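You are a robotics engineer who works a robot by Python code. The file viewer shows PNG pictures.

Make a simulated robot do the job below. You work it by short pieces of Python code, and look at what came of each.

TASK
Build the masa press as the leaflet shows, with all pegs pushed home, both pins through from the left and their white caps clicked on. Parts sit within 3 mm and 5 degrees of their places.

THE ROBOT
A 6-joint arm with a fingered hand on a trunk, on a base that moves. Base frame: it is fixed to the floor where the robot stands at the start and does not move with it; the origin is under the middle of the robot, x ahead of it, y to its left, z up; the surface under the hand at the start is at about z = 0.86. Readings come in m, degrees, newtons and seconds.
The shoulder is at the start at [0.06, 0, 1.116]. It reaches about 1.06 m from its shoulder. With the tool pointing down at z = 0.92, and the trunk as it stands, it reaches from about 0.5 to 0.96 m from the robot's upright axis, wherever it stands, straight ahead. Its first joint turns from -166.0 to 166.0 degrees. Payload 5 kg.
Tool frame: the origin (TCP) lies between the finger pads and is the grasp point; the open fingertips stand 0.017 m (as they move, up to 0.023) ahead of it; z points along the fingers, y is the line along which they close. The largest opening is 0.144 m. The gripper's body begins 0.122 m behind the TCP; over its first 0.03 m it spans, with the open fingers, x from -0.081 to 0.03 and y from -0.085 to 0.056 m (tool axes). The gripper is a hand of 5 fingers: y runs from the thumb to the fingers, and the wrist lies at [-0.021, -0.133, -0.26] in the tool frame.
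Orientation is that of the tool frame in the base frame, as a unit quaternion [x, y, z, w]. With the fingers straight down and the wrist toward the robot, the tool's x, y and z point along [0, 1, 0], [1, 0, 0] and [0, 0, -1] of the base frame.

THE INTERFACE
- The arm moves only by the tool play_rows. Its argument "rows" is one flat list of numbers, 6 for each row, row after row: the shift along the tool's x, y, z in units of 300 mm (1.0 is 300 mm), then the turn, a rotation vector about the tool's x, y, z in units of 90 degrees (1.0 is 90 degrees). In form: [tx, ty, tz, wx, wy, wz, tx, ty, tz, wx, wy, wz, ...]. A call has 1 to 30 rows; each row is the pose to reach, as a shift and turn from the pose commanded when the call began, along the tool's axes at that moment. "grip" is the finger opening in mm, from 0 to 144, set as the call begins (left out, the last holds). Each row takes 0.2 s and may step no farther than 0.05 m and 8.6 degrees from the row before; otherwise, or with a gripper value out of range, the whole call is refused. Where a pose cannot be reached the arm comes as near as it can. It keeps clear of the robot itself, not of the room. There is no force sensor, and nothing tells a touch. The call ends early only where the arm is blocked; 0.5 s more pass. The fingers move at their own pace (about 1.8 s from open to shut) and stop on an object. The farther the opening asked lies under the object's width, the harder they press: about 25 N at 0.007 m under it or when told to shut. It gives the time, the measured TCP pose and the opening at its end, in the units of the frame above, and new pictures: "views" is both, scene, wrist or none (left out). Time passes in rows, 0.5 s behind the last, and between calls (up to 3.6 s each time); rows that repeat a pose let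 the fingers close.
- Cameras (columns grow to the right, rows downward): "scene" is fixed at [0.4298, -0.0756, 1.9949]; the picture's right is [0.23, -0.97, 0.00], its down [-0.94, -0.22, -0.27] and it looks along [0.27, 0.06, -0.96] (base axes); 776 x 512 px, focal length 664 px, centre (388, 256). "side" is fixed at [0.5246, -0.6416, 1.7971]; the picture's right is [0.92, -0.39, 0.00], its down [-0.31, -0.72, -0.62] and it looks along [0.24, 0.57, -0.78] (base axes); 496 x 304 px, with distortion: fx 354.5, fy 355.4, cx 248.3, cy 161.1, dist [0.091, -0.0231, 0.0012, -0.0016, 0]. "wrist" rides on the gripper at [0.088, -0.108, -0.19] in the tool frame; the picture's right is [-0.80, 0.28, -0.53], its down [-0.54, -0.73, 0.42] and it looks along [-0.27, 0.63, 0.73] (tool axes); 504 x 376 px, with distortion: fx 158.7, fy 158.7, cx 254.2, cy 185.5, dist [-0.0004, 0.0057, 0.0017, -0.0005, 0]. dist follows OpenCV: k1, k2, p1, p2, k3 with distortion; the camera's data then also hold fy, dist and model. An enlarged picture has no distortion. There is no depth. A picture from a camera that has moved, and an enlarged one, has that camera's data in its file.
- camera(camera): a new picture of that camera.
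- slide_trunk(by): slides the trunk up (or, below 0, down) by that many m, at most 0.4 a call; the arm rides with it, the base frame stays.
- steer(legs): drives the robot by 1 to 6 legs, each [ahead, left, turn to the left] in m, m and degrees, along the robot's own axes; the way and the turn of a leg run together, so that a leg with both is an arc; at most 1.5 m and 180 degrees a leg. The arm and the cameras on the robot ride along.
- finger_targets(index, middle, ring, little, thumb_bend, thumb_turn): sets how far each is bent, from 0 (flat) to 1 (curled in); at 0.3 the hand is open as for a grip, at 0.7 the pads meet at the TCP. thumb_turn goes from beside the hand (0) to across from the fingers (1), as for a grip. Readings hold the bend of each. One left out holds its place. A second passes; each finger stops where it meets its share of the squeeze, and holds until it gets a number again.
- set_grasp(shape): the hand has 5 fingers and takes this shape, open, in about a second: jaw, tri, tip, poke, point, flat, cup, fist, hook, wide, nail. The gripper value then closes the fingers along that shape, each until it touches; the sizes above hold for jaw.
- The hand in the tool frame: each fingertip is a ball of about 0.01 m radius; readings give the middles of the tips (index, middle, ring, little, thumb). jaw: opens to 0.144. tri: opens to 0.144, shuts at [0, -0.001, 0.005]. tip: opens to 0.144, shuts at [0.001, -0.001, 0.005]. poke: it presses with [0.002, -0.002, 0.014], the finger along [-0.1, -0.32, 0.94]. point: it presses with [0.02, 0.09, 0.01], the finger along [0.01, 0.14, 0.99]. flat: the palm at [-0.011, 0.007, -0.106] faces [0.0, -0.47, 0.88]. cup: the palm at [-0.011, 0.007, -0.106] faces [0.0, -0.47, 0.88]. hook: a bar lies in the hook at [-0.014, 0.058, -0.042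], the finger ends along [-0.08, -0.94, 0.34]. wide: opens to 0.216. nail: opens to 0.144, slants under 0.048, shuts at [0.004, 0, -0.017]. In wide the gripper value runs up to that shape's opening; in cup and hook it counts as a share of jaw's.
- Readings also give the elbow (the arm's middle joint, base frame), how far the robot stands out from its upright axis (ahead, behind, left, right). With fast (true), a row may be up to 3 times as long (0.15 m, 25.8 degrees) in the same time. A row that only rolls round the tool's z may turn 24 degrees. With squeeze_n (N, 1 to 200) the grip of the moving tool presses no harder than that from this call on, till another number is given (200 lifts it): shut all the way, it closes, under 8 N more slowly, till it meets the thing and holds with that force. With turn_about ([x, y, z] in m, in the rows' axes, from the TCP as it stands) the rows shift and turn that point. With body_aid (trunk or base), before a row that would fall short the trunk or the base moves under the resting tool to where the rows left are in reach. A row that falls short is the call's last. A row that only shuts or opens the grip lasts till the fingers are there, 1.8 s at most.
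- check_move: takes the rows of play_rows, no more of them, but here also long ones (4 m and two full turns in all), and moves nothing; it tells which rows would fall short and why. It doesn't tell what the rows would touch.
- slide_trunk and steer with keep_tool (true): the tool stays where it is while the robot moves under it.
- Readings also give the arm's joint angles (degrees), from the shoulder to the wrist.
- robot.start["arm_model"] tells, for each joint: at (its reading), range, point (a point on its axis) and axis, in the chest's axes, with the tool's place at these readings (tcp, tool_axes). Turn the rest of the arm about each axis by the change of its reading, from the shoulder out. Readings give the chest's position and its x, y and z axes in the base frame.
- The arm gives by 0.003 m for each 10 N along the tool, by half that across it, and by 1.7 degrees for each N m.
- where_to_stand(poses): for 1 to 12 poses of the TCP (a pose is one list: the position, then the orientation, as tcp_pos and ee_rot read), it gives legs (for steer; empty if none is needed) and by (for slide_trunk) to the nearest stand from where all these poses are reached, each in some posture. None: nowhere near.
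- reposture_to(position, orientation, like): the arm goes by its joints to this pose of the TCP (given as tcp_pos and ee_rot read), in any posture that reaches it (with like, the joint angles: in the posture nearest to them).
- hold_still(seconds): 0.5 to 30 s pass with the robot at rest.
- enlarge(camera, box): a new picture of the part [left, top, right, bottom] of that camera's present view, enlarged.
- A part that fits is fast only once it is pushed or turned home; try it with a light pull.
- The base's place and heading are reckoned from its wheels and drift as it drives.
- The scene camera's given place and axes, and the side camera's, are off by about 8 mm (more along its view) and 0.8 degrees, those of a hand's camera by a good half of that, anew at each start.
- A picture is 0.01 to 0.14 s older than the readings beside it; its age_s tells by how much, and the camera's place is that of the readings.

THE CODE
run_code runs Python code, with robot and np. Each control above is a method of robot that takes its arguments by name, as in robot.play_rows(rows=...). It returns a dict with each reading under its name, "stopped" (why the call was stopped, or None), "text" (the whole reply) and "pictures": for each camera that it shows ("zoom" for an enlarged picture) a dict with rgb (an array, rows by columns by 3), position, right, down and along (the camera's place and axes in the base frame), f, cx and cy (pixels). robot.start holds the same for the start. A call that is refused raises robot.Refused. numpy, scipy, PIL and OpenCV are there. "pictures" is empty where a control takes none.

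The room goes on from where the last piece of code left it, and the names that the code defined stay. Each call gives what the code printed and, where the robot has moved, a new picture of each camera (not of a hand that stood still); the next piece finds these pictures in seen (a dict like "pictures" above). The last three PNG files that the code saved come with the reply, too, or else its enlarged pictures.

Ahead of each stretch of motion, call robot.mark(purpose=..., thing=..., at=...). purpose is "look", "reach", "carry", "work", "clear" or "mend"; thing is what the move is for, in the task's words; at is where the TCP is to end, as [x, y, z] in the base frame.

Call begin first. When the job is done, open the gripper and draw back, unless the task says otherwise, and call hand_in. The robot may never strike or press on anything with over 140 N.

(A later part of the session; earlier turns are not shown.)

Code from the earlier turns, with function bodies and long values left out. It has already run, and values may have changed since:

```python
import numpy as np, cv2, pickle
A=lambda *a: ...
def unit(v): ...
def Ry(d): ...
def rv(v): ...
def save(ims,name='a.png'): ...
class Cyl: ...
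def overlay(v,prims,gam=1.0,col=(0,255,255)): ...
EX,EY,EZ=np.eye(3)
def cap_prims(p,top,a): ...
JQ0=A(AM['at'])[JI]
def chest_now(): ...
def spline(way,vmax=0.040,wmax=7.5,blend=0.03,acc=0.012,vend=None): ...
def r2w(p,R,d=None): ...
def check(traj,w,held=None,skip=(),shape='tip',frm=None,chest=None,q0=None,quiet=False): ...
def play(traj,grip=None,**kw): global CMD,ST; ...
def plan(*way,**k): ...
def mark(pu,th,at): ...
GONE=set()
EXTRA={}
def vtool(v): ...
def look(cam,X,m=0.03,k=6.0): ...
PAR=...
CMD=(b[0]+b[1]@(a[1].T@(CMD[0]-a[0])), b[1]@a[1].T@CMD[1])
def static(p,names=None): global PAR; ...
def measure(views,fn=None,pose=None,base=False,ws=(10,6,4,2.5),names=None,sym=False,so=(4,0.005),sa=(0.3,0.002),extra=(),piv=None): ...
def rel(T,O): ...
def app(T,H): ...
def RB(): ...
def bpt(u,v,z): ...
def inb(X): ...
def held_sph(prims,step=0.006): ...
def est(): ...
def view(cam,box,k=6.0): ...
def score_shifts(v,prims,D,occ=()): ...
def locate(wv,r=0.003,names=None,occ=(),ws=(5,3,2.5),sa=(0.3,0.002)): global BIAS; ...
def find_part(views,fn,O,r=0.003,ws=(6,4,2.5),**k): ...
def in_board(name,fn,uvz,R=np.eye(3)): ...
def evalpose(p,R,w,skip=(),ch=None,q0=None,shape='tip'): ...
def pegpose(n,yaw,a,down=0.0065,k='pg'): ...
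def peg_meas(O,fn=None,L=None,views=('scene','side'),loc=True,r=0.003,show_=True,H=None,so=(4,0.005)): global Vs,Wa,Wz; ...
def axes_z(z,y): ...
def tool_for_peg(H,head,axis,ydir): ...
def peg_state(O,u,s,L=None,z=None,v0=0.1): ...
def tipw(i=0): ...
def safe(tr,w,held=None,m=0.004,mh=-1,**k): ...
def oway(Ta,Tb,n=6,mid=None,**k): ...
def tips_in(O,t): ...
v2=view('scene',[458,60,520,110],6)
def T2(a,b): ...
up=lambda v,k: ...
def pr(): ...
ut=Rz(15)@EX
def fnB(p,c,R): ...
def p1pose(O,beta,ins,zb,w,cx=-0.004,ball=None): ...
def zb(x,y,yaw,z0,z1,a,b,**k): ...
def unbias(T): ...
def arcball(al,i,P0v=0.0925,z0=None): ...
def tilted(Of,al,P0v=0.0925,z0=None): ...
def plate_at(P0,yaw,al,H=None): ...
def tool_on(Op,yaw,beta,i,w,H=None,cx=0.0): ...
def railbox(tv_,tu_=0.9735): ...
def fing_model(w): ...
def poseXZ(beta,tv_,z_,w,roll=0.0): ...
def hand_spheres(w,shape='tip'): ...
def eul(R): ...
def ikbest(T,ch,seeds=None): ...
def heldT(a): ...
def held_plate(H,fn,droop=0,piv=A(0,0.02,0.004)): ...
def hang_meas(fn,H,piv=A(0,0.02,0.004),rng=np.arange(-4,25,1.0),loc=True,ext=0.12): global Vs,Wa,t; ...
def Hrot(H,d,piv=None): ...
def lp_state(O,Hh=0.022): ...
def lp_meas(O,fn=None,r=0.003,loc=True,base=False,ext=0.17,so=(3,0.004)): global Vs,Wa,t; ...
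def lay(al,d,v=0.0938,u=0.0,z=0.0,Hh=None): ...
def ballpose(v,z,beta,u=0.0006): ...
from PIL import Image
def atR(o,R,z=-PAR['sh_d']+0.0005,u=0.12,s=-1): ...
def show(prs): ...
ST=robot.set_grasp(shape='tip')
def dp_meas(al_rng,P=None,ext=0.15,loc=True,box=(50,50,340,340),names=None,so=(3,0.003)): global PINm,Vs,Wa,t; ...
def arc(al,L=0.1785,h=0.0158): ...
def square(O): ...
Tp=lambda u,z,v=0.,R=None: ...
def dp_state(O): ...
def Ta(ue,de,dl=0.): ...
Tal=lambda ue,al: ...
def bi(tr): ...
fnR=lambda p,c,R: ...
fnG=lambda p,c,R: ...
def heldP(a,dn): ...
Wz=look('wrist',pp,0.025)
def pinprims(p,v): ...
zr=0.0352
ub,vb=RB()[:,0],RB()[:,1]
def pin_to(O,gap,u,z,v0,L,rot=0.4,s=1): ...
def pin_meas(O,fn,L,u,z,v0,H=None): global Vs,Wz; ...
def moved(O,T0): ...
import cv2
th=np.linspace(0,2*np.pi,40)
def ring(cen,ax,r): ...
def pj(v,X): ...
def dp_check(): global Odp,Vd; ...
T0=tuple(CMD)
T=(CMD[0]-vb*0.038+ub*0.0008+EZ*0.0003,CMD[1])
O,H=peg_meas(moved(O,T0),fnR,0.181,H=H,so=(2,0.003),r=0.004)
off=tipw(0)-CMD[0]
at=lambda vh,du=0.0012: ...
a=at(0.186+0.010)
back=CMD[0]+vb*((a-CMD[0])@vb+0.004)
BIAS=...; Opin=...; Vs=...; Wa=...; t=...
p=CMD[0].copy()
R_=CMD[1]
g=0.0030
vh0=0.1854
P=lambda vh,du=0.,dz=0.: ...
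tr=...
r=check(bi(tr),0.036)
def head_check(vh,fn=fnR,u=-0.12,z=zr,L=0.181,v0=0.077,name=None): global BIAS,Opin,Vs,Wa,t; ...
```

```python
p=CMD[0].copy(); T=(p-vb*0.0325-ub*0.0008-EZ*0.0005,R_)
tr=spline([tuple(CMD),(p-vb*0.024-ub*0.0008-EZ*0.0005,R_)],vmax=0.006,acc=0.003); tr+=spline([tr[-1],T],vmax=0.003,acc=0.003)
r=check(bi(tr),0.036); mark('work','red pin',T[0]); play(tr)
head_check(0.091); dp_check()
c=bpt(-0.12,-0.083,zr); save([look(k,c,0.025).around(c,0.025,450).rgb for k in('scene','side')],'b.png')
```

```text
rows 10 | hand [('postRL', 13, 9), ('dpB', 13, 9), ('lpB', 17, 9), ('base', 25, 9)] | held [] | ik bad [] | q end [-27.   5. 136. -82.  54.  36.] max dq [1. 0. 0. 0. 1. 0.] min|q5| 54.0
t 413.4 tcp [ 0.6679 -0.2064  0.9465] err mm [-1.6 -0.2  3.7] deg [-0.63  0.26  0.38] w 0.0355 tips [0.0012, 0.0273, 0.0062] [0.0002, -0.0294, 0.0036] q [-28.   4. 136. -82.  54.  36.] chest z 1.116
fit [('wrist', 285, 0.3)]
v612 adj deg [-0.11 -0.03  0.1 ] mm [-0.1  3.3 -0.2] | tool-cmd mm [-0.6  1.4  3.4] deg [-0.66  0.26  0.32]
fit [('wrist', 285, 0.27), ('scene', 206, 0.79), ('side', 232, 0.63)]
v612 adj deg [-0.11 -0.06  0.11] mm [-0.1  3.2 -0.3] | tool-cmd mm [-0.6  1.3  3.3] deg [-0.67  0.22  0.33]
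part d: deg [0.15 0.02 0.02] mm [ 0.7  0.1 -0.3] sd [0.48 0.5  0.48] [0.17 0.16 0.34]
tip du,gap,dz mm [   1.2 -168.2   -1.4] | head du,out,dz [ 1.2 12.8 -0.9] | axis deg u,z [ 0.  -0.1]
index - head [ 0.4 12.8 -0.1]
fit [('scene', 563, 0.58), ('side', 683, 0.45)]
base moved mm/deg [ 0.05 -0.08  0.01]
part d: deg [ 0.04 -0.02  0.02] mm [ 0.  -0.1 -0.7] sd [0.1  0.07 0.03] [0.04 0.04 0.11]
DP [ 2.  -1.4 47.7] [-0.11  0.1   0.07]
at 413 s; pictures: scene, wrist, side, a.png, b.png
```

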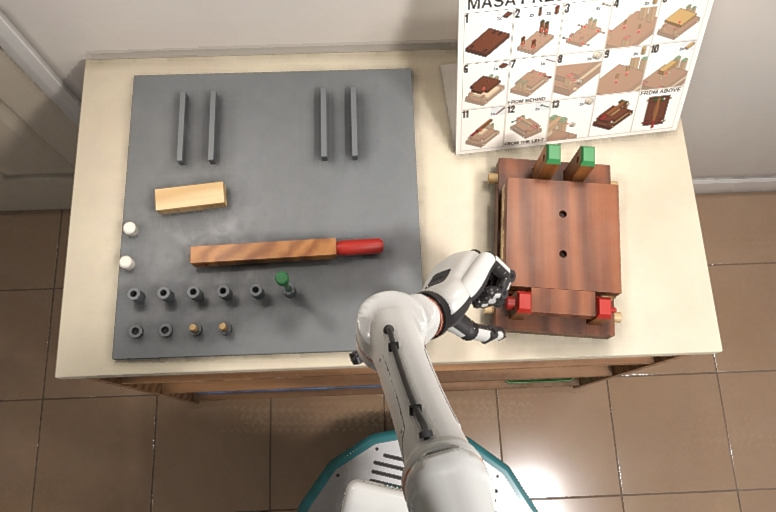

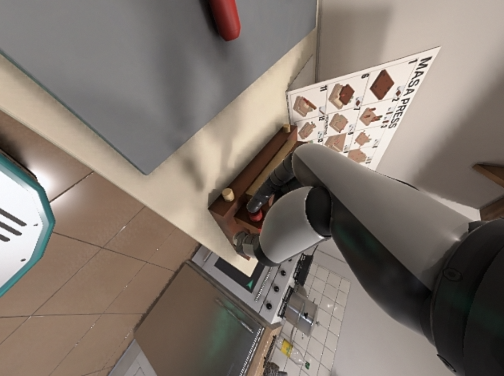

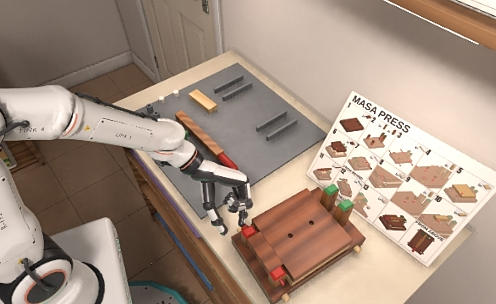

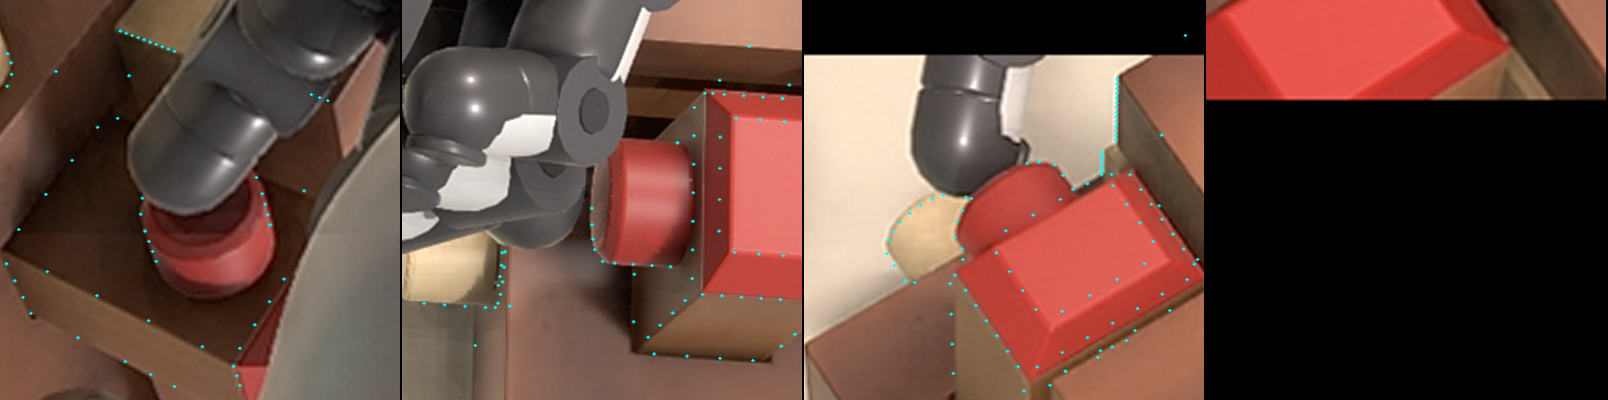

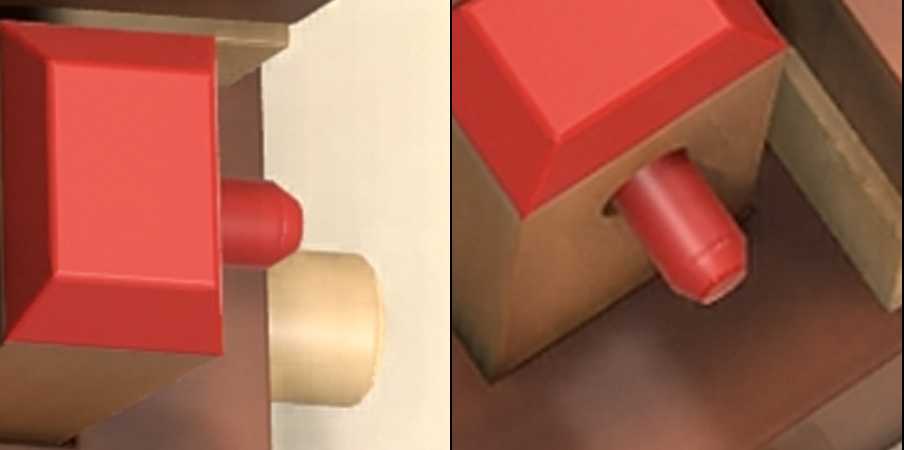

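```python
in_board('pinR',fnR,inb(Opin[0]),RB().T@Opin[1])
show(cap_prims(PAR,np.zeros(3),EZ))
ch=r2w(*chest_now()); DC=0.005
seeds=[JQ0,A(-70,35,100,-80,100,160.),A(-40,30,100,-20,60,0),A(20,10,120,-60,40,100),A(0,50,60,0,80,-80),A(20,10,120,60,60,-60),A(20,10,120,0,60,0),A(-60,40,80,40,60,-60)]
def ev(T,w,skip=()):
    b=ikbest(T,ch,seeds)
    if b is None: return 'no ik'
    return 'm%d '%b[0]+evalpose(T[0],T[1],w,skip=skip,q0=b[1])
print('pick')
for a in(-35,-45,-55):
    for yaw in(-60,-75,-90,-105):
        p,R=pegpose('cap2',yaw,a,DC,'cp'); print(a,yaw,ev((p,R),0.034,('cap2',)))
print('put')
for a in(-35,-45,-55):
    for ph in(110,120,130,140):
        T=tool_for_peg(heldP(a,DC),bpt(-0.119,-0.0785-0.02,zr),vb,RB()@Ry(ph)@EX); print(a,ph,ev(T,0.021,('pinR',)))
```

```text
Cyl {'p': [0.0, 0.0, 0.0], 'a': [0.0, 0.0, 1.0], 'r': 0.011, 'L': 0.0207, 'n': 6, 'ch': 0.002}
pick
-35 -60 m51 [-76  60  60 -77  92 140] ok hand holders -6 arm table 169
-35 -75 m27 [-76  76  30 -85 119 126] ok hand holders -8 arm table 169
-35 -90 no ik
-35 -105 no ik
-45 -60 m36 [-78  59  67 -85  88 156] ok hand holders -16 arm table 139
-45 -75 m37 [-78  73  40 -88 113 142] ok hand holders -17 arm table 137
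-45 -90 no ik
-45 -105 no ik
-55 -60 m25 [-80  60  71 139 -88  41] ok hand holders -18 arm table 110
-55 -75 m38 [-80  74  44 -94 111 154] ok hand holders -16 arm table 103
-55 -90 no ik
-55 -105 no ik
put
-35 110 m59 [45 37 98  8 92 33] ok hand base 0 arm table 205
-35 120 m63 [43 38 93 -1 98 42] ok hand base 3 arm table 216
-35 130 m58 [ 40  40  88 -10 106  49] ok hand dpB 4 arm table 225
-35 140 m48 [ 38  43  81 -19 115  54] ok hand dpB 1 arm dpB 228
-45 110 m49 [ 46  30 107  16  81  40] ok hand base 0 arm table 223
-45 120 m54 [ 43  30 103   7  86  51] ok hand base 3 arm postRR 227
-45 130 m60 [40 32 97 -3 93 60] ok hand dpB 4 arm postRR 228
-45 140 m61 [ 37  35  90 -13 102  67] ok hand dpB 1 arm dpB 229
-55 110 m40 [ 46  24 116  25  70  47] ok hand base 0 arm postRR 223
-55 120 m45 [ 42  23 111  13  74  60] ok hand base 4 arm postRR 223
-55 130 m51 [ 39  25 105   2  81  71] ok hand dpB 4 arm postRR 223
-55 140 m58 [35 28 99 -9 90 79] ok hand dpB 1 arm postRR 224
at 413 s; pictures: none, as the robot has not moved
```

```python
for n in('cap2','cap1'):
  for a in(-20,-28,-35,-42):
    print(n,a,' | '.join('%d: '%yaw+ev(pegpose(n,yaw,a,DC,'cp'),0.034,(n,)).split(' arm')[0] for yaw in(-20,-35,-50,-62)))
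for a in(-20,-28):
    for ph in(120,128,135):
        T=tool_for_peg(heldP(a,DC),bpt(-0.119,-0.0785-0.02,zr),vb,RB()@Ry(ph)@EX); print(a,ph,ev(T,0.021,('pinR',)))
```

```text
cap2 -20 -20: m74 [-69  45  81 -69  56 117] ok hand mat 4 | -35: m68 [-72  51  70 -68  73 118] ok hand mat 4 | -50: m53 [-72  60  55 -69  92 117] ok hand mat 4 | -62: m34 [-73  70  37 -74 110 111] ok hand mat 4
cap2 -28 -20: m56 [-69  42  89 -78  48 136] ok hand holders 1 | -35: m57 [-72  48  79 -74  65 134] ok hand holders -3 | -50: m60 [-74  56  65 -73  84 132] ok hand holders 2 | -62: m47 [-74  64  49 -75 100 127] ok hand holders 0
cap2 -35 -20: m51 [-69  41  95 113 -44  -3] ok hand holders -7 | -35: m42 [-73  46  86 -82  61 149] ok hand holders -14 | -50: m47 [-75  54  72 -78  79 144] ok hand holders -4 | -62: m52 [-76  62  57 -78  95 139] ok hand holders -6
cap2 -42 -20: m56 [-69  40 100  97 -43  16] ok hand holders -12 | -35: m44 [-74  46  91 120 -59  16] ok hand holders -18 | -50: m35 [-76  53  77 -84  76 157] ok hand holders -10 | -62: m41 [-77  61  62 -82  92 150] ok hand holders -14
cap1 -20 -20: m69 [-65  51  71 -66  56 109] ok hand mat 4 | -35: m56 [-67  57  59 -67  74 111] ok hand mat 4 | -50: m36 [-68  68  39 -71  96 107] ok hand mat 4 | -62: no ik
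cap1 -28 -20: m63 [-65  47  80 -74  46 128] ok hand mat 4 | -35: m64 [-68  53  70 -73  64 128] ok hand mat 4 | -50: m51 [-70  62  53 -73  84 124] ok hand mat 4 | -62: m27 [-70  75  30 -78 106 116] ok hand mat 4
cap1 -35 -20: m49 [-65  45  87 115 -41 -12] ok hand mat 4 | -35: m48 [-68  51  77 -80  59 143] ok hand mat 4 | -50: m53 [-71  59  62 -77  78 138] ok hand mat 4 | -62: m40 [-72  69  43 -79  97 131] ok hand mat 4
cap1 -42 -20: m58 [-64  45  92  97 -39   8] ok hand lev 1 | -35: m44 [-69  50  83 119 -56   9] ok hand mat 4 | -50: m40 [-72  57  68 -84  74 151] ok hand mat 4 | -62: m48 [-73  67  51 -83  92 143] ok hand cap2 0
-20 120 m46 [ 41  49  78 -14 118  26] ok hand base 2 arm table 188
-20 128 m38 [ 40  51  74 -21 125  30] ok hand dpB 4 arm table 191
-20 135 m30 [ 38  53  69 -28 133  31] ok hand dpB 2 arm table 190
-28 120 m57 [ 42  43  86  -7 107  35] ok hand base 3 arm table 202
-28 128 m50 [ 40  45  82 -13 113  40] ok hand dpB 4 arm table 208
-28 135 m43 [ 39  47  78 -20 120  43] ok hand dpB 2 arm table 211
at 413 s; pictures: none, as the robot has not moved
```

```python
fnC=lambda p,c,R:cap_prims(p,c,R[:,2])
aC=-35; pg,Rg=pegpose('cap1',-50,aC,DC,'cp'); pre=pg+EZ*0.024
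b1=(CMD[0]+vb*0.015+EZ*0.003,CMD[1]); b2=(CMD[0]+vb*0.04+EZ*0.05,CMD[1])
w=oway(b2,(pg+EZ*0.075-ut*0.005,Rg),n=8,mid=A(0.68,0.16,1.04),qb=A(-71,59,62,-77,78,138.))
tr=spline([tuple(CMD),b1]+w+[(pre,Rg)],vmax=0.048,wmax=8,blend=0.02)
r=safe(tr,0.036,skip=('pinR',))
mark('reach','white cap',pg); play(tr,grip=36,squeeze_n=200); BIAS=(np.zeros(3),np.eye(3))
Wa=view('wrist',[60,30,340,340],3.0); t=locate([Wa],r=0.006); BIAS=(t[0]-CMD[0],t[1]@CMD[1].T)
Oc=(A(PAR['cap1_x'],PAR['cap1_y'],PAR['cp_z']),axes_z(-EZ,Rg[:,1]))
Vs=[look(k,Oc[0],0.03,k=6) for k in('scene','side')]; Wz=look('wrist',Oc[0],0.04,k=6)
save([overlay(Wa,static(PAR),0.8)],'a.png'); save([overlay(v.around(Oc[0]-EZ*0.01,0.025,400),fnC(PAR,*Oc),0.8) for v in [Wz]+Vs],'b.png')
Vs=[look('scene',[bpt(-0.12,0.1,zr),bpt(-0.12,-0.1,zr)],0.03,k=6),look('side',[bpt(-0.12,0.1,zr),bpt(-0.12,-0.1,zr)],0.03,k=6)]
Opin=measure(Vs,fnR,Opin,ws=(4,3,2.5),so=(0.5,0.001),names=[k for k in ['base']+list(EXTRA) if k!='pinR']); peg_state(Opin,-0.12,1,0.181,zr,0.077)
save([overlay(v.around(bpt(-0.12,s*0.085,zr),0.025,400),static(PAR),0.8) for v in Vs for s in(1,-1)],'c.png')
```

```text
rows 20 | hand [('cap1', 16, 19), ('dpB', 16, 0), ('lpB', 17, 0), ('postRL', 19, 0)] | held [] | ik bad [] | q end [-71.  57.  62. -77.  79. 136.] max dq [4. 5. 6. 3. 4. 9.] min|q5| 54.0
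t 418.4 tcp [0.6858 0.4406 0.9069] err mm [-1.9 -2.9 -5.2] deg [-0.53  0.37  0.07] w 0.0358 tips [-0.0001, 0.0285, 0.006] [0.0002, -0.0294, 0.0036] q [-71.  56.  63. -77.  79. 136.] chest z 1.115
fit [('wrist', 183, 0.19)]
v619 adj deg [-0.27  0.24 -0.32] mm [0.5 1.9 0.7] | tool-cmd mm [-1.4 -1.  -4.5] deg [-0.8   0.61 -0.24]
fit [('scene', 390, 0.6), ('side', 365, 0.59)]
part d: deg [-0.08 -0.01 -0.17] mm [ 0.1  0.3 -0.1] sd [0.18 0.49 0.08] [0.14 0.08 0.39]
tip du,gap,dz mm [   0.8 -167.9   -1.2] | head du,out,dz [ 1.3 13.1 -1. ] | axis deg u,z [-0.2 -0.1]
at 418 s; pictures: scene, wrist, side, a.png, b.png, c.png
```

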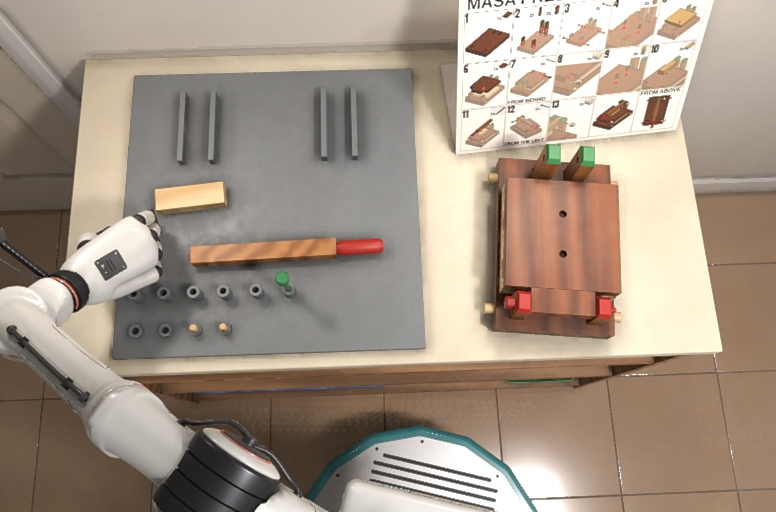

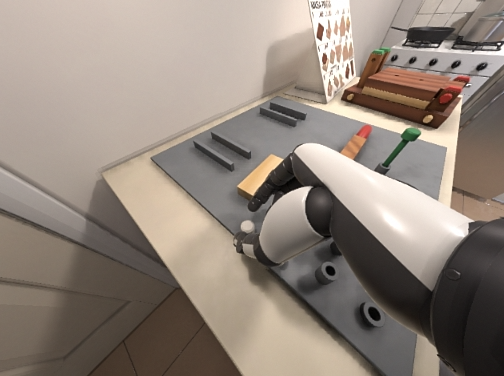

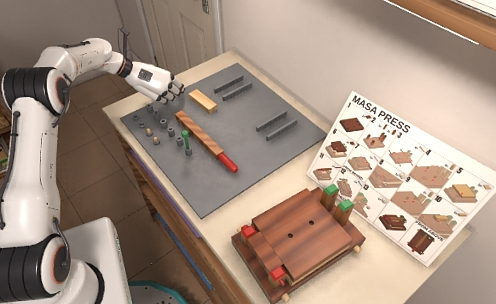

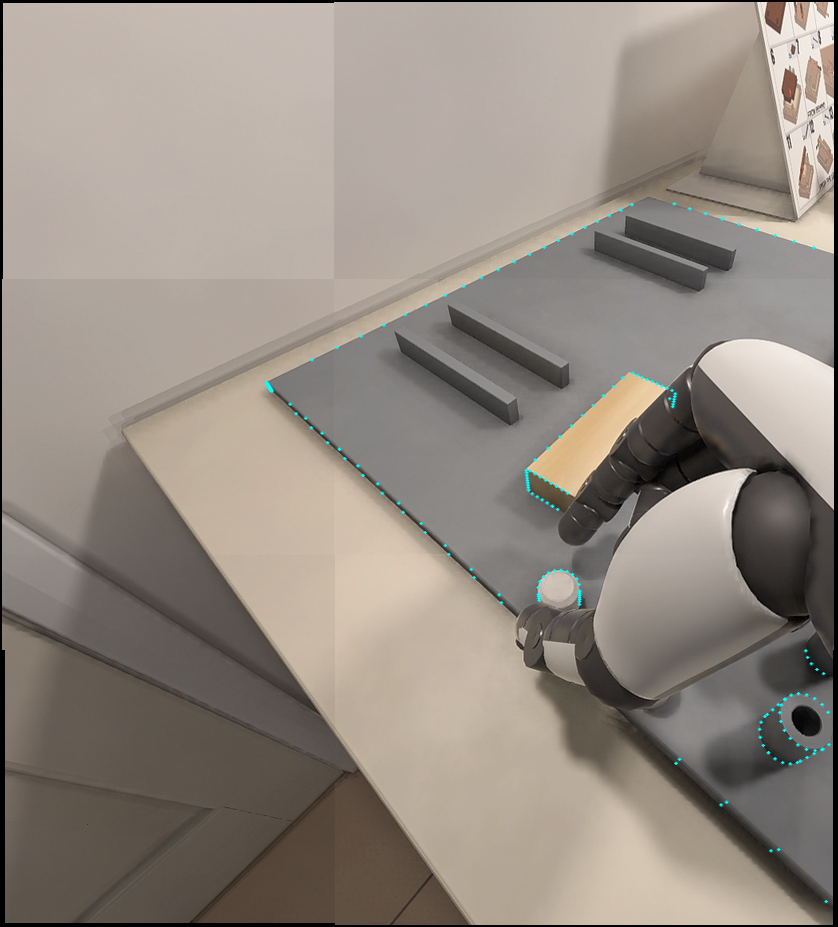

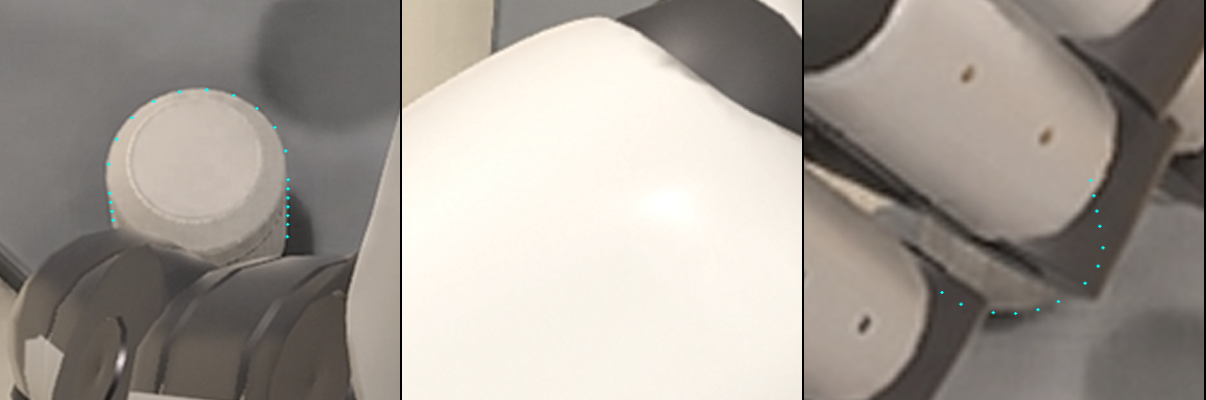

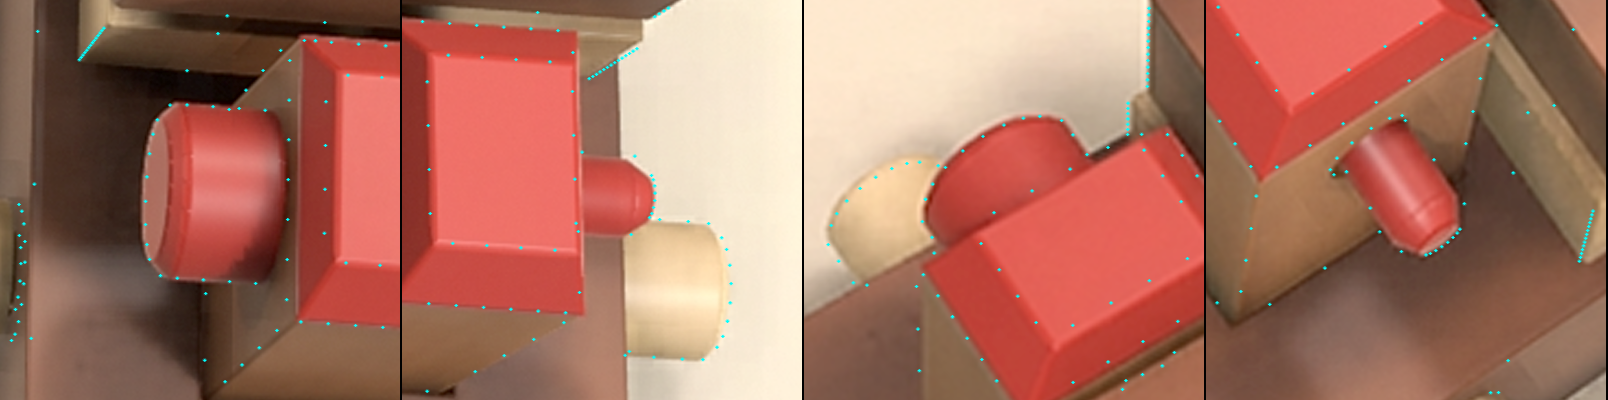

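```python
c2=A(PAR['cap2_x'],PAR['cap2_y'],0.88)
vv=Wz.around(Oc[0]-EZ*0.008,0.02,700)
im=(255*np.clip((vv.rgb/255.-0.3)/0.55,0,1)).astype(np.uint8).copy()
for X,col in((ring(Oc[0]*[1,1,0]+EZ*0.8895,EZ,0.008),(0,255,255)),(ring(Oc[0]*[1,1,0]+EZ*0.8855,EZ,0.011),(255,0,0)),(ring(Oc[0]*[1,1,0]+EZ*0.8702,EZ,0.011),(0,255,0))):
    for p in pj(vv,X): cv2.circle(im,(int(round(p[0])),int(round(p[1]))),1,col,-1)
v2=look('side',c2,0.025,k=6).around(c2,0.02,700); im2=v2.rgb.copy()
for X,col in((ring(c2*[1,1,0]+EZ*0.8895,EZ,0.008),(0,255,255)),(ring(c2*[1,1,0]+EZ*0.8855,EZ,0.011),(255,0,0)),(ring(c2*[1,1,0]+EZ*0.8702,EZ,0.011),(0,255,0))):
    for p in pj(v2,X): cv2.circle(im2,(int(round(p[0])),int(round(p[1]))),1,col,-1)
save([im,im2],'a.png')
# leaflet panels 8 and 13
z1=robot.enlarge(camera='scene',box=[550,50,615,100])['pictures']['zoom']['rgb']; z2=robot.enlarge(camera='scene',box=[535,100,600,150])['pictures']['zoom']['rgb']
save([np.array(Image.fromarray(z).resize((650,500),Image.LANCZOS)) for z in(z1,z2)],'b.png')
```

```text
<string>:9: RuntimeWarning: invalid value encountered in divide
Traceback (most recent call last):
  File "code226", line 5, in <module>
    for p in pj(vv,X): cv2.circle(im,(int(round(p[0])),int(round(p[1]))),1,col,-1)
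                                          ~~~~~^^^^^^
ValueError: cannot convert float NaN to integer
at 418 s; pictures: none, as the robot has not moved
```

```python
def ring(cen,ax,r): R=axes_z(ax,EZ if abs(unit(ax)[2])<0.9 else EY); return cen+r*(np.outer(np.cos(th),R[:,0])+np.outer(np.sin(th),R[:,1]))
def dots(v,sets,im=None):
    im=v.rgb.copy() if im is None else im
    for X,col in sets:
        for p in pj(v,X): cv2.circle(im,(int(round(p[0])),int(round(p[1]))),1,col,-1)
    return im
cr=lambda c:((ring(c*[1,1,0]+EZ*0.8895,EZ,0.008),(0,255,255)),(ring(c*[1,1,0]+EZ*0.8855,EZ,0.011),(255,0,0)),(ring(c*[1,1,0]+EZ*0.8702,EZ,0.011),(0,255,0)))
v2=look('side',c2,0.025,k=6).around(c2,0.02,700)
save([dots(vv,cr(Oc[0]),im),dots(v2,cr(c2))],'a.png')
z1=robot.enlarge(camera='scene',box=[550,50,615,100])['pictures']['zoom']['rgb']; z2=robot.enlarge(camera='scene',box=[535,100,600,150])['pictures']['zoom']['rgb']
save([np.array(Image.fromarray(z).resize((650,500),Image.LANCZOS)) for z in(z1,z2)],'b.png')
```

```text
at 418 s; pictures: a.png, b.png
```

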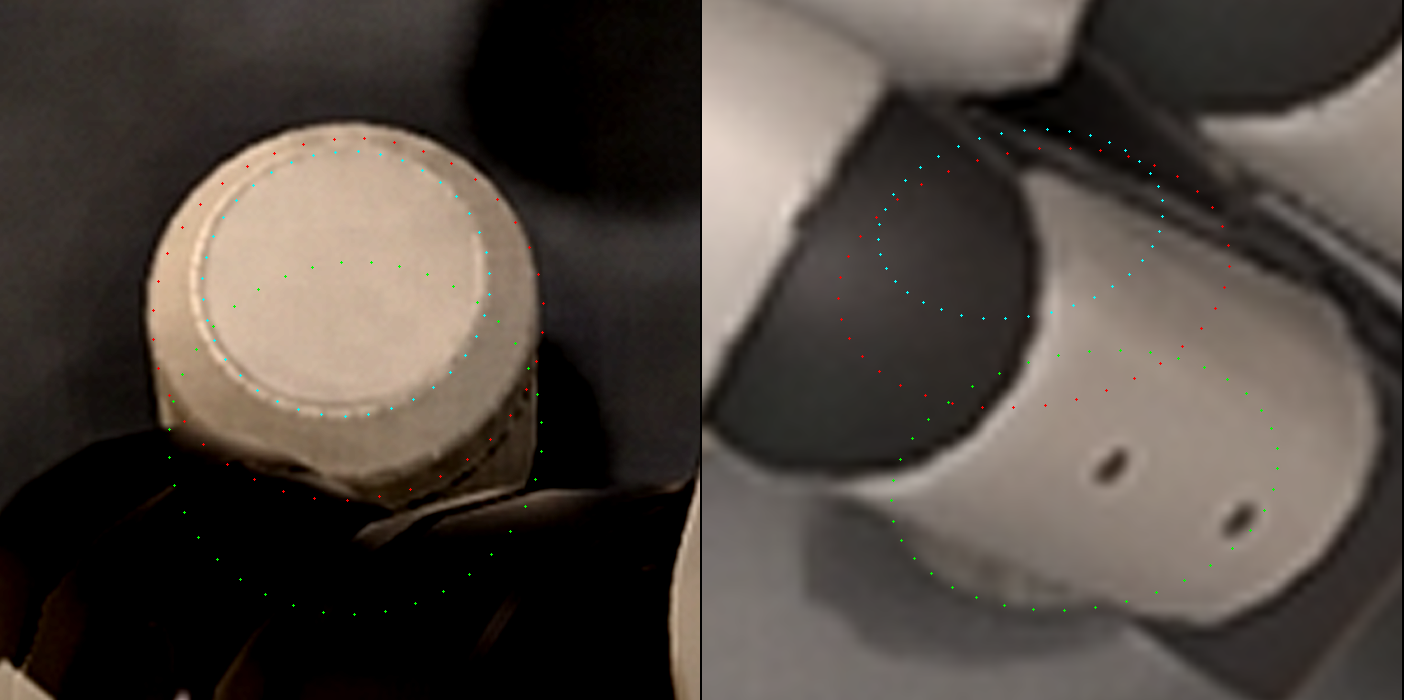

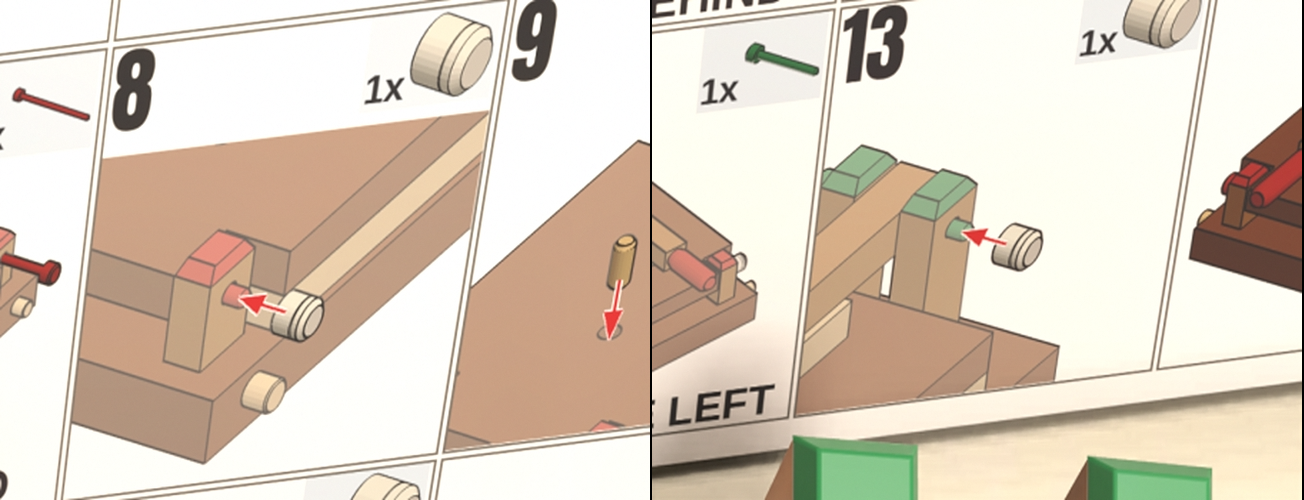

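```python
PAR['cp_z']=0.8900; PAR['cp_L']=0.020
def cap_prims(p,top,a):
    a=unit(a); top=A(top); return [Cyl(top+a*0.003,a,p['cp_r'],p['cp_L']-0.003,n=6,ends=(1,1)),Cyl(top,a,0.008,0.003,ends=(1,0),sil=False)]
Oc=(A(PAR['cap1_x'],PAR['cap1_y'],PAR['cp_z']),axes_z(-EZ,Rg[:,1]))
GONE.add('cap1'); Oc=measure([Wa],fnC,Oc,ws=(4,3,2.5),so=(0.1,0.0007),piv=Oc[0]); t=vtool(Wa); BIAS=(t[0]-CMD[0],t[1]@CMD[1].T); print(Oc[0])
pg=A(Oc[0][0],Oc[0][1],0.8838)-Rg@A(0.0005,-0.0007,0.005)
Tg=unbias((pg,Rg)); tr=spline([tuple(CMD),Tg],vmax=0.010,acc=0.006); mark('reach','white cap',Tg[0]); play(tr)
Wa=view('wrist',[60,30,340,340],3.0); t=locate([Wa],r=0.003,occ=fnC(PAR,*Oc)); Oc=measure([Wa],fnC,Oc,ws=(4,3,2.5),so=(0.1,0.0005),piv=Oc[0]); t=vtool(Wa); BIAS=(t[0]-CMD[0],t[1]@CMD[1].T); tips_in(Oc,t)
save([overlay(Wa.around(Oc[0],0.04,500),fnC(PAR,*Oc),0.8)],'a.png')
```

```text
fit [('wrist', 209, 0.18)]
v619 adj deg [-0.27  0.27 -0.35] mm [0.6 2.  0.8] | tool-cmd mm [-1.3 -0.9 -4.3] deg [-0.8   0.64 -0.27]
part d: deg [-0.01  0.   -0.  ] mm [ 0.2  0.3 -0. ] sd [0.1 0.1 0.1] [0.32 0.22 0.61]
[0.6896 0.4461 0.89  ]
t 419.5 tcp [0.6857 0.4398 0.8878] err mm [-3.2 -4.6 -4.1] deg [-0.53  0.3  -0.29] w 0.0358 tips [-0.0001, 0.0285, 0.006] [0.0002, -0.0294, 0.0036] q [-71.  58.  64. -78.  77. 140.] chest z 1.115
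fit [('wrist', 160, 0.14)]
v626 adj deg [-0.46  0.13 -0.26] mm [1.8 2.3 0.1] | tool-cmd mm [-1.4 -2.2 -4.1] deg [-0.99  0.43 -0.55]
fit [('wrist', 219, 0.17)]
v626 adj deg [-0.46  0.13 -0.26] mm [1.8 2.3 0.1] | tool-cmd mm [-1.4 -2.2 -4. ] deg [-0.99  0.43 -0.55]
part d: deg [-0.  0.  0.] mm [ 0.2 -0.  -0. ] sd [0.1 0.1 0.1] [0.25 0.17 0.43]
tips in part [[-1.1, 30.1, 6.8], [-52.3, -4.9, -46.0], [-77.9, -9.0, -42.4], [-96.9, -11.1, -40.4], [-1.9, -27.8, 5.0]]
at 419 s; pictures: scene, wrist, side, a.png
```

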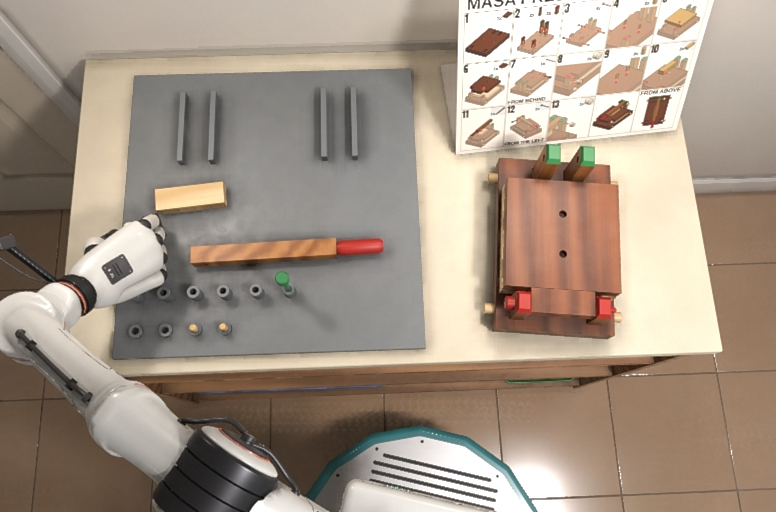

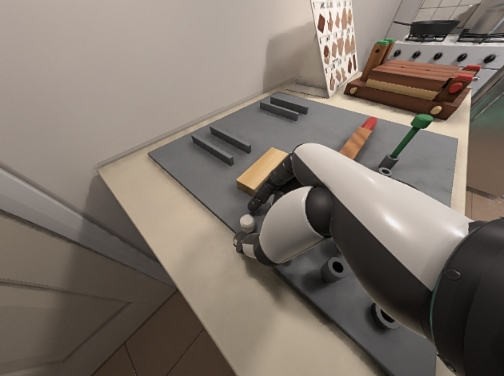

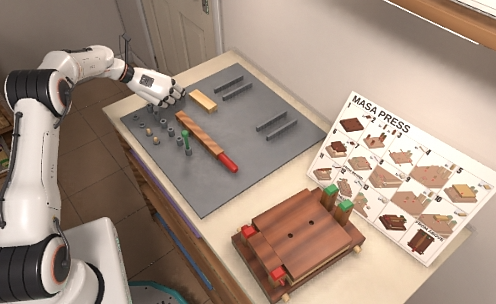

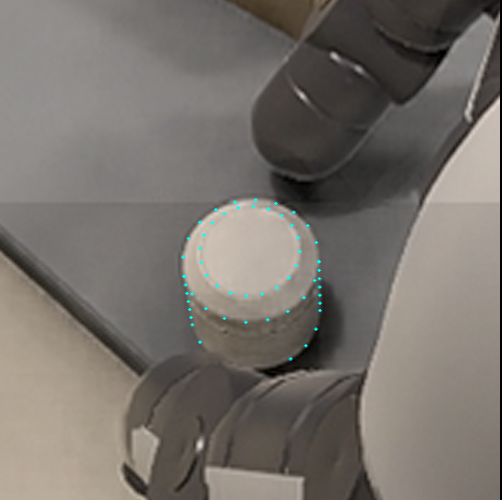

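```python
play([CMD],grip=0,squeeze_n=14)
def cap_meas(O,views=('scene','side'),so=(3,0.002),r=0.002):
    global Wa,Vs,t
    Wa=view('wrist',[60,30,340,340],3.0); Wz=look('wrist',O[0],0.03,k=6); Vs=[look(k,O[0],0.04,k=6) for k in views]
    locate([Wa,Wz],r=0.004,occ=fnC(PAR,*O)); O=find_part([Wa,Wz]+Vs,fnC,O,r=r,ws=(6,4,3,2.5),so=so,piv=O[0]+O[1][:,2]*0.006); t=vtool(Wz); H=rel(t,O)
    print('in tool',np.round(H[0]*1000,1),H[1][:,2],'a %.1f'%np.degrees(np.arctan2(H[1][0,2],H[1][2,2])),'tips',[np.round((A(ST['fingertips'][i])-H[0])@H[1]*1000,1).tolist() for i in(0,4)])
    save([overlay(v.around(O[0]+O[1][:,2]*0.014,0.028,450),static(PAR)+fnC(PAR,*O),0.8) for v in [Wz]+Vs],'a.png'); return O,H
Oc,H=cap_meas(Oc,views=(),so=(1,0.002))
```

```text
t 421.0 tcp [0.6858 0.4399 0.8881] err mm [-3.1 -4.5 -3.8] deg [-0.53  0.3  -0.29] w 0.0173 tips [0.0013, 0.017, 0.0052] [0.0002, -0.0197, 0.0035] q [-71.  58.  64. -78.  77. 140.] chest z 1.115
fit [('wrist', 165, 0.17), ('wrist', 16, 0.58)]
v627 adj deg [-0.02  0.06 -0.02] mm [0.  0.  0.6] | tool-cmd mm [-1.4 -2.2 -3.4] deg [-1.01  0.49 -0.57]
fit [('wrist', 205, 0.18), ('wrist', 54, 0.23)]
v627 adj deg [-0.02  0.06 -0.02] mm [0.  0.  0.6] | tool-cmd mm [-1.4 -2.2 -3.4] deg [-1.01  0.49 -0.57]
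part d: deg [-0.35 -0.05  0.  ] mm [-0.2  0.2  0.4] sd [0.54 0.62 1.  ] [0.43 0.25 0.84]
in tool [ 4.6 -1.   1. ] [-0.5761  0.0008  0.8173] a -35.2 tips [[-0.4, 18.0, 5.3], [-2.1, -18.8, 4.6]]
at 421 s; pictures: scene, wrist, side, a.png
```

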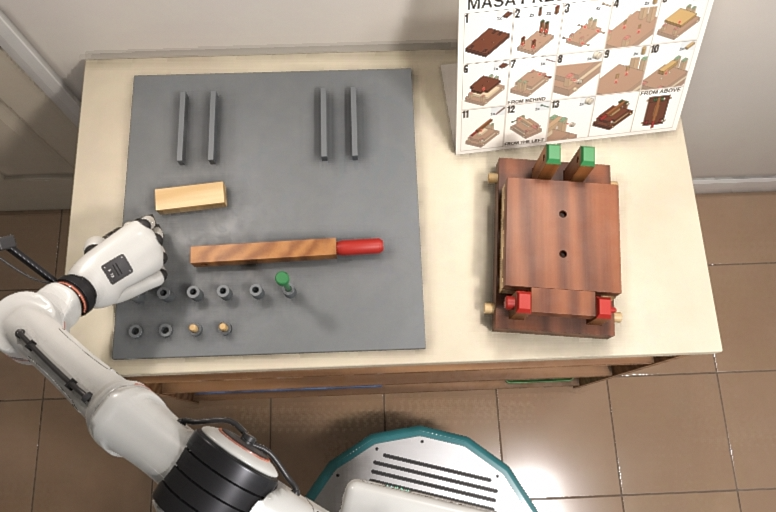

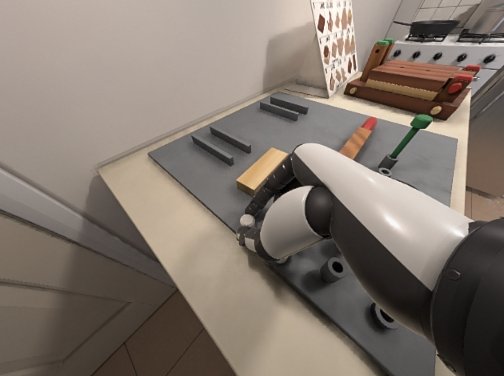

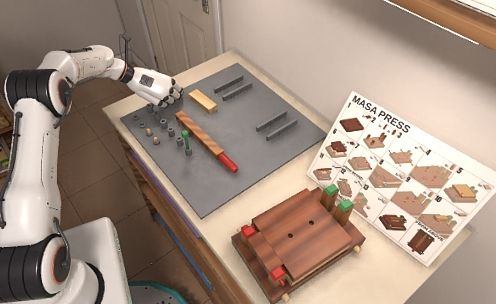

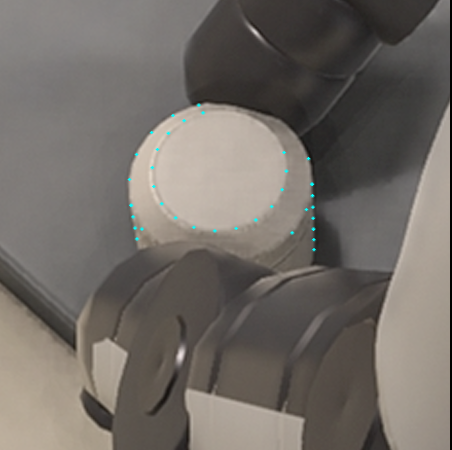

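```python
BIAS=(t[0]-CMD[0],t[1]@CMD[1].T)
tipR=Opin[0]+Opin[1][:,2]*0.181; print(inb(tipR))
T=tool_for_peg(H,tipR-vb*(0.020+0.010),vb,RB()@Ry(127)@EX); T=(T[0]-A(-0.002,-0.004,0.004),T[1])
l1=(CMD[0]+EZ*0.03,CMD[1]); l2=(CMD[0]+EZ*0.09+A(0.005,-0.03,0),CMD[1])
w=oway(l2,(T[0]-vb*0.03+EZ*0.07,T[1]),n=10,mid=A(0.78,-0.02,1.06),qb=A(41,40,88,-8,105,47.))
tr=spline([tuple(CMD),l1]+w+[(T[0]-vb*0.02+EZ*0.01,T[1]),T],vmax=0.048,wmax=8,blend=0.02)
held=held_sph(fnC(PAR,*H)); r=safe(tr,0.021,held,m=0.003)
print(np.round(A(r[0])[::3]))
mark('carry','white cap',T[0]); play(tr); BIAS=(np.zeros(3),np.eye(3))
Wa=view('wrist',[60,30,340,340],3.0); t=locate([Wa],r=0.007); BIAS=(t[0]-CMD[0],t[1]@CMD[1].T)
Oc,H=cap_meas(app(t,H))
def cap_state(O,tip):
    m=O[0]+O[1][:,2]*0.020; print('mouth-tip u,v,z mm',np.round(RB().T@(m-tip)*1000,1),'axis deg u,z',np.round(np.degrees((RB().T@O[1][:,2])[[0,2]]),1))
cap_state(Oc,tipR)
```

```text
[-0.1192 -0.0909  0.034 ]
rows 26 | hand [('base', 8, 25), ('dpB', 11, 25), ('pegRn', 11, 25), ('mat', 12, 0)] | held [('pinR', 4, 25), ('mat', 5, 0), ('lpB', 13, 25), ('dpB', 14, 25)] | ik bad [] | q end [ 42.  41.  86.  -8. 105.  46.] max dq [8. 5. 4. 4. 7. 7.] min|q5| 77.0
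[[-71.  58.  64. -78.  77. 140.]
 [-70.  49.  68. -78.  79. 136.]
 [-62.  41.  70. -71.  94. 119.]
 [-48.  37.  68. -66. 111. 102.]
 [-31.  33.  70. -58. 120.  87.]
 [ -9.  30.  74. -47. 123.  74.]
 [ 13.  30.  78. -34. 122.  62.]
 [ 35.  36.  79. -21. 119.  48.]
 [ 43.  42.  82. -12. 110.  44.]]
t 427.3 tcp [ 0.7238 -0.4213  0.9366] err mm [-3.1 -1.5  5. ] deg [-0.51  0.58  0.07] w 0.0165 tips [0.0009, 0.0179, 0.0062] [0.0008, -0.0192, 0.0041] q [ 42.  40.  86.  -9. 105.  47.] chest z 1.1158
fit [('wrist', 1013, 0.34)]
v629 adj deg [-0.06 -0.13 -0.05] mm [-0.9 -1.4 -0.4] | tool-cmd mm [-3.9 -3.   4.6] deg [-0.57  0.46  0.02]
fit [('wrist', 1013, 0.34), ('wrist', 112, 0.83)]
v630 adj deg [-0.02  0.06 -0.  ] mm [0.  0.1 0.2] | tool-cmd mm [-3.9 -2.9  4.8] deg [-0.59  0.52  0.02]
fit [('wrist', 1053, 0.34), ('wrist', 150, 0.51), ('scene', 175, 0.44), ('side', 202, 0.46)]
v630 adj deg [-0.02  0.06 -0.01] mm [-0.   0.1  0.2] | tool-cmd mm [-3.9 -2.9  4.8] deg [-0.59  0.52  0.02]
part d: deg [-0.99 -0.15 -0.05] mm [-0.1  0.1 -0.4] sd [0.63 2.96 0.36] [0.06 0.07 0.1 ]
in tool [ 5.9 -0.9  1.1] [-0.567   0.014   0.8236] a -34.5 tips [[-1.3, 18.7, 7.3], [-2.4, -18.4, 5.2]]
mouth-tip u,v,z mm [-0.9 -9.3 -0.5] axis deg u,z [ 0.  -1.5]
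at 427 s; pictures: scene, wrist, side, a.png
```

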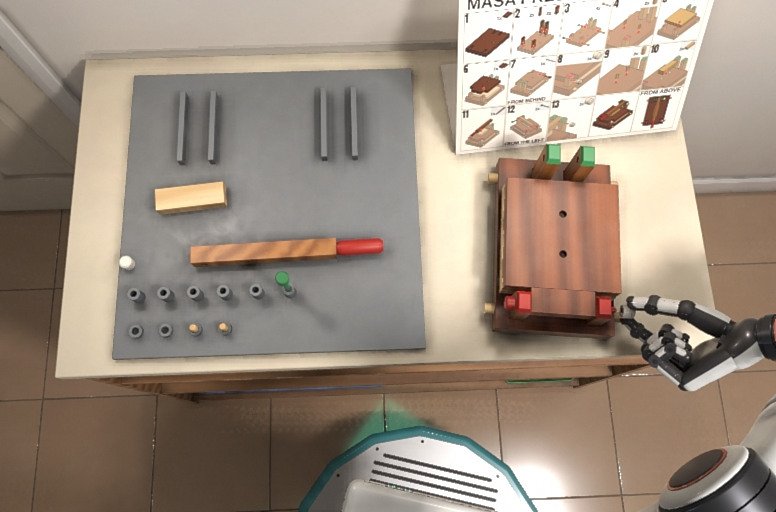

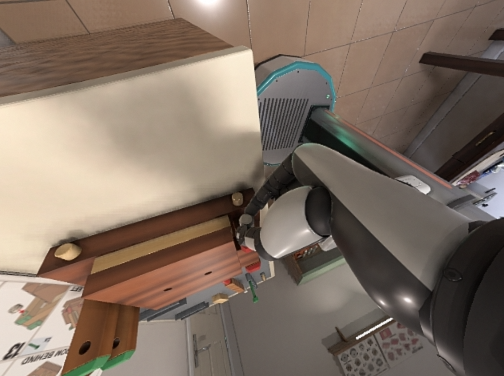

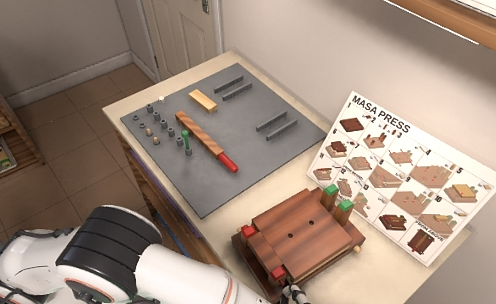

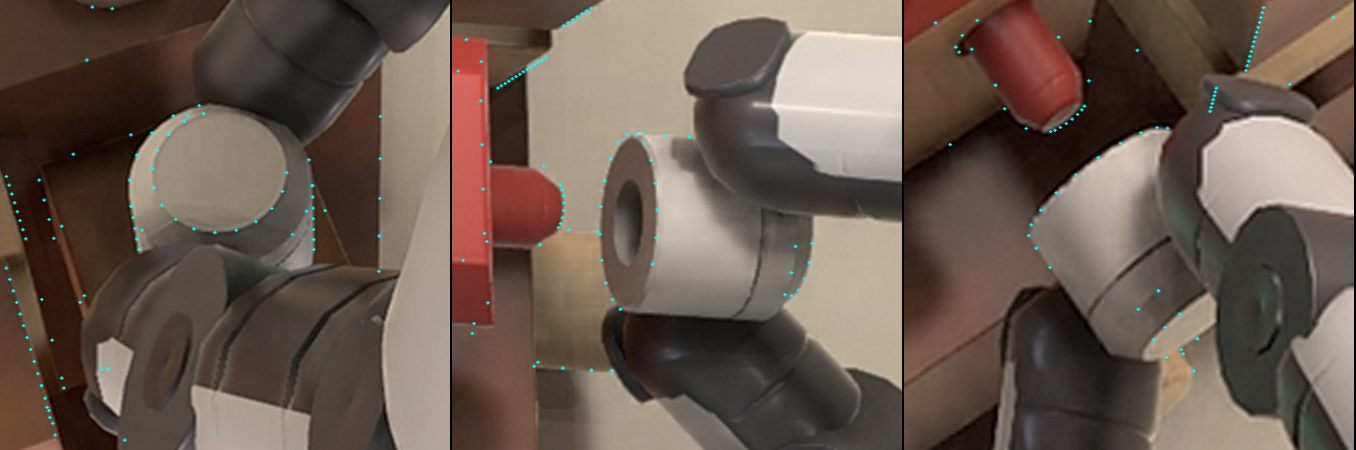

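```python
def cap_to(O,tip,eng,rot=0.7,ax=None):
    ax=vb if ax is None else ax; m=O[0]+O[1][:,2]*0.020; w=np.cross(O[1][:,2],ax); M=rv(w) if np.degrees(np.linalg.norm(w))>rot else np.eye(3)
    return (M@(CMD[0]-m)+tip+ax*eng,M@CMD[1])
def pin_head(fn=fnR,u=-0.12,z=zr,L=0.181,v0=0.077,nm='pinR'):
    global Opin,Vh
    Vh=[look(k,Opin[0],0.035,k=6) for k in('scene','side')]; names=[k for k in ['base']+list(EXTRA) if k!=nm]
    for v in Vh: v.masks=getattr(v,'masks',[])
    D=vb*np.arange(-0.016,0.016,0.0003)[:,None]; sc=sum(score_shifts(v,fn(PAR,*Opin)[:2],D,static(PAR,names)) for v in Vh); Oo=(Opin[0]+D[sc.argmax()],Opin[1])
    Opin=measure(Vh,lambda p,c,R:fn(p,c,R)[:2],Oo,ws=(3,2.5),so=(0.1,0.0005),names=names,piv=Oo[0]); print('HEAD out %.1f'%((inb(Opin[0])[1]-v0)*1000)); in_board(nm,fn,inb(Opin[0]),RB().T@Opin[1])
    save([overlay(v.around(Opin[0]-vb*0.007,0.025,350),static(PAR),0.8) for v in Vh],'b.png')
BIAS=(t[0]-CMD[0],t[1]@CMD[1].T)
tipR=tipR+ub*0.0002+EZ*0.0003
T1=cap_to(Oc,tipR,-0.002); T2=(T1[0]+vb*0.009,T1[1])
tr=spline([tuple(CMD),T1],vmax=0.004,acc=0.003)+[(T1[0]+vb*d,T1[1]) for d in(0.002,0.004,0.006,0.0075,0.009)]
mark('work','white cap',T2[0]); play(tr)
Oc,H=cap_meas(app(est(),H)); cap_state(Oc,tipR); pin_head()
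```

```text
t 429.3 tcp [ 0.7231 -0.4068  0.9373] err mm [-2.3 -3.4  5.3] deg [-0.53  0.3   0.01] w 0.0165 tips [0.0009, 0.0179, 0.0062] [-0.0007, -0.0201, 0.0037] q [ 41.  40.  88.  -8. 105.  47.] chest z 1.1158
fit [('wrist', 1000, 0.35), ('wrist', 96, 0.87)]
v634 adj deg [-0.11 -0.24  0.03] mm [1.1 0.5 0.4] | tool-cmd mm [-2.8 -2.4  5.2] deg [-0.7   0.28  0.04]
fit [('wrist', 1029, 0.33), ('wrist', 138, 0.7), ('scene', 153, 0.52), ('side', 164, 0.47)]
v634 adj deg [-0.11 -0.24  0.02] mm [1.  0.4 0.4] | tool-cmd mm [-2.9 -2.5  5.2] deg [-0.7   0.27  0.03]
part d: deg [1.15 0.18 1.9 ] mm [-0.1  0.1  0. ] sd [0.73 2.95 0.36] [0.07 0.09 0.11]
in tool [ 6.  -0.8  1.2] [-0.5994  0.0158  0.8003] a -36.8 tips [[-1.2, 18.6, 7.4], [-3.9, -19.4, 5.7]]
mouth-tip u,v,z mm [0.5 7.4 0.7] axis deg u,z [-1.9  1.2]
fit [('scene', 256, 1.01), ('side', 159, 0.46)]
part d: deg [-0.01 -0.    0.  ] mm [-0.1  0.3 -0.3] sd [0.1 0.1 0.1] [0.11 0.07 0.25]
HEAD out 17.9
at 429 s; pictures: scene, wrist, side, a.png, b.png
```

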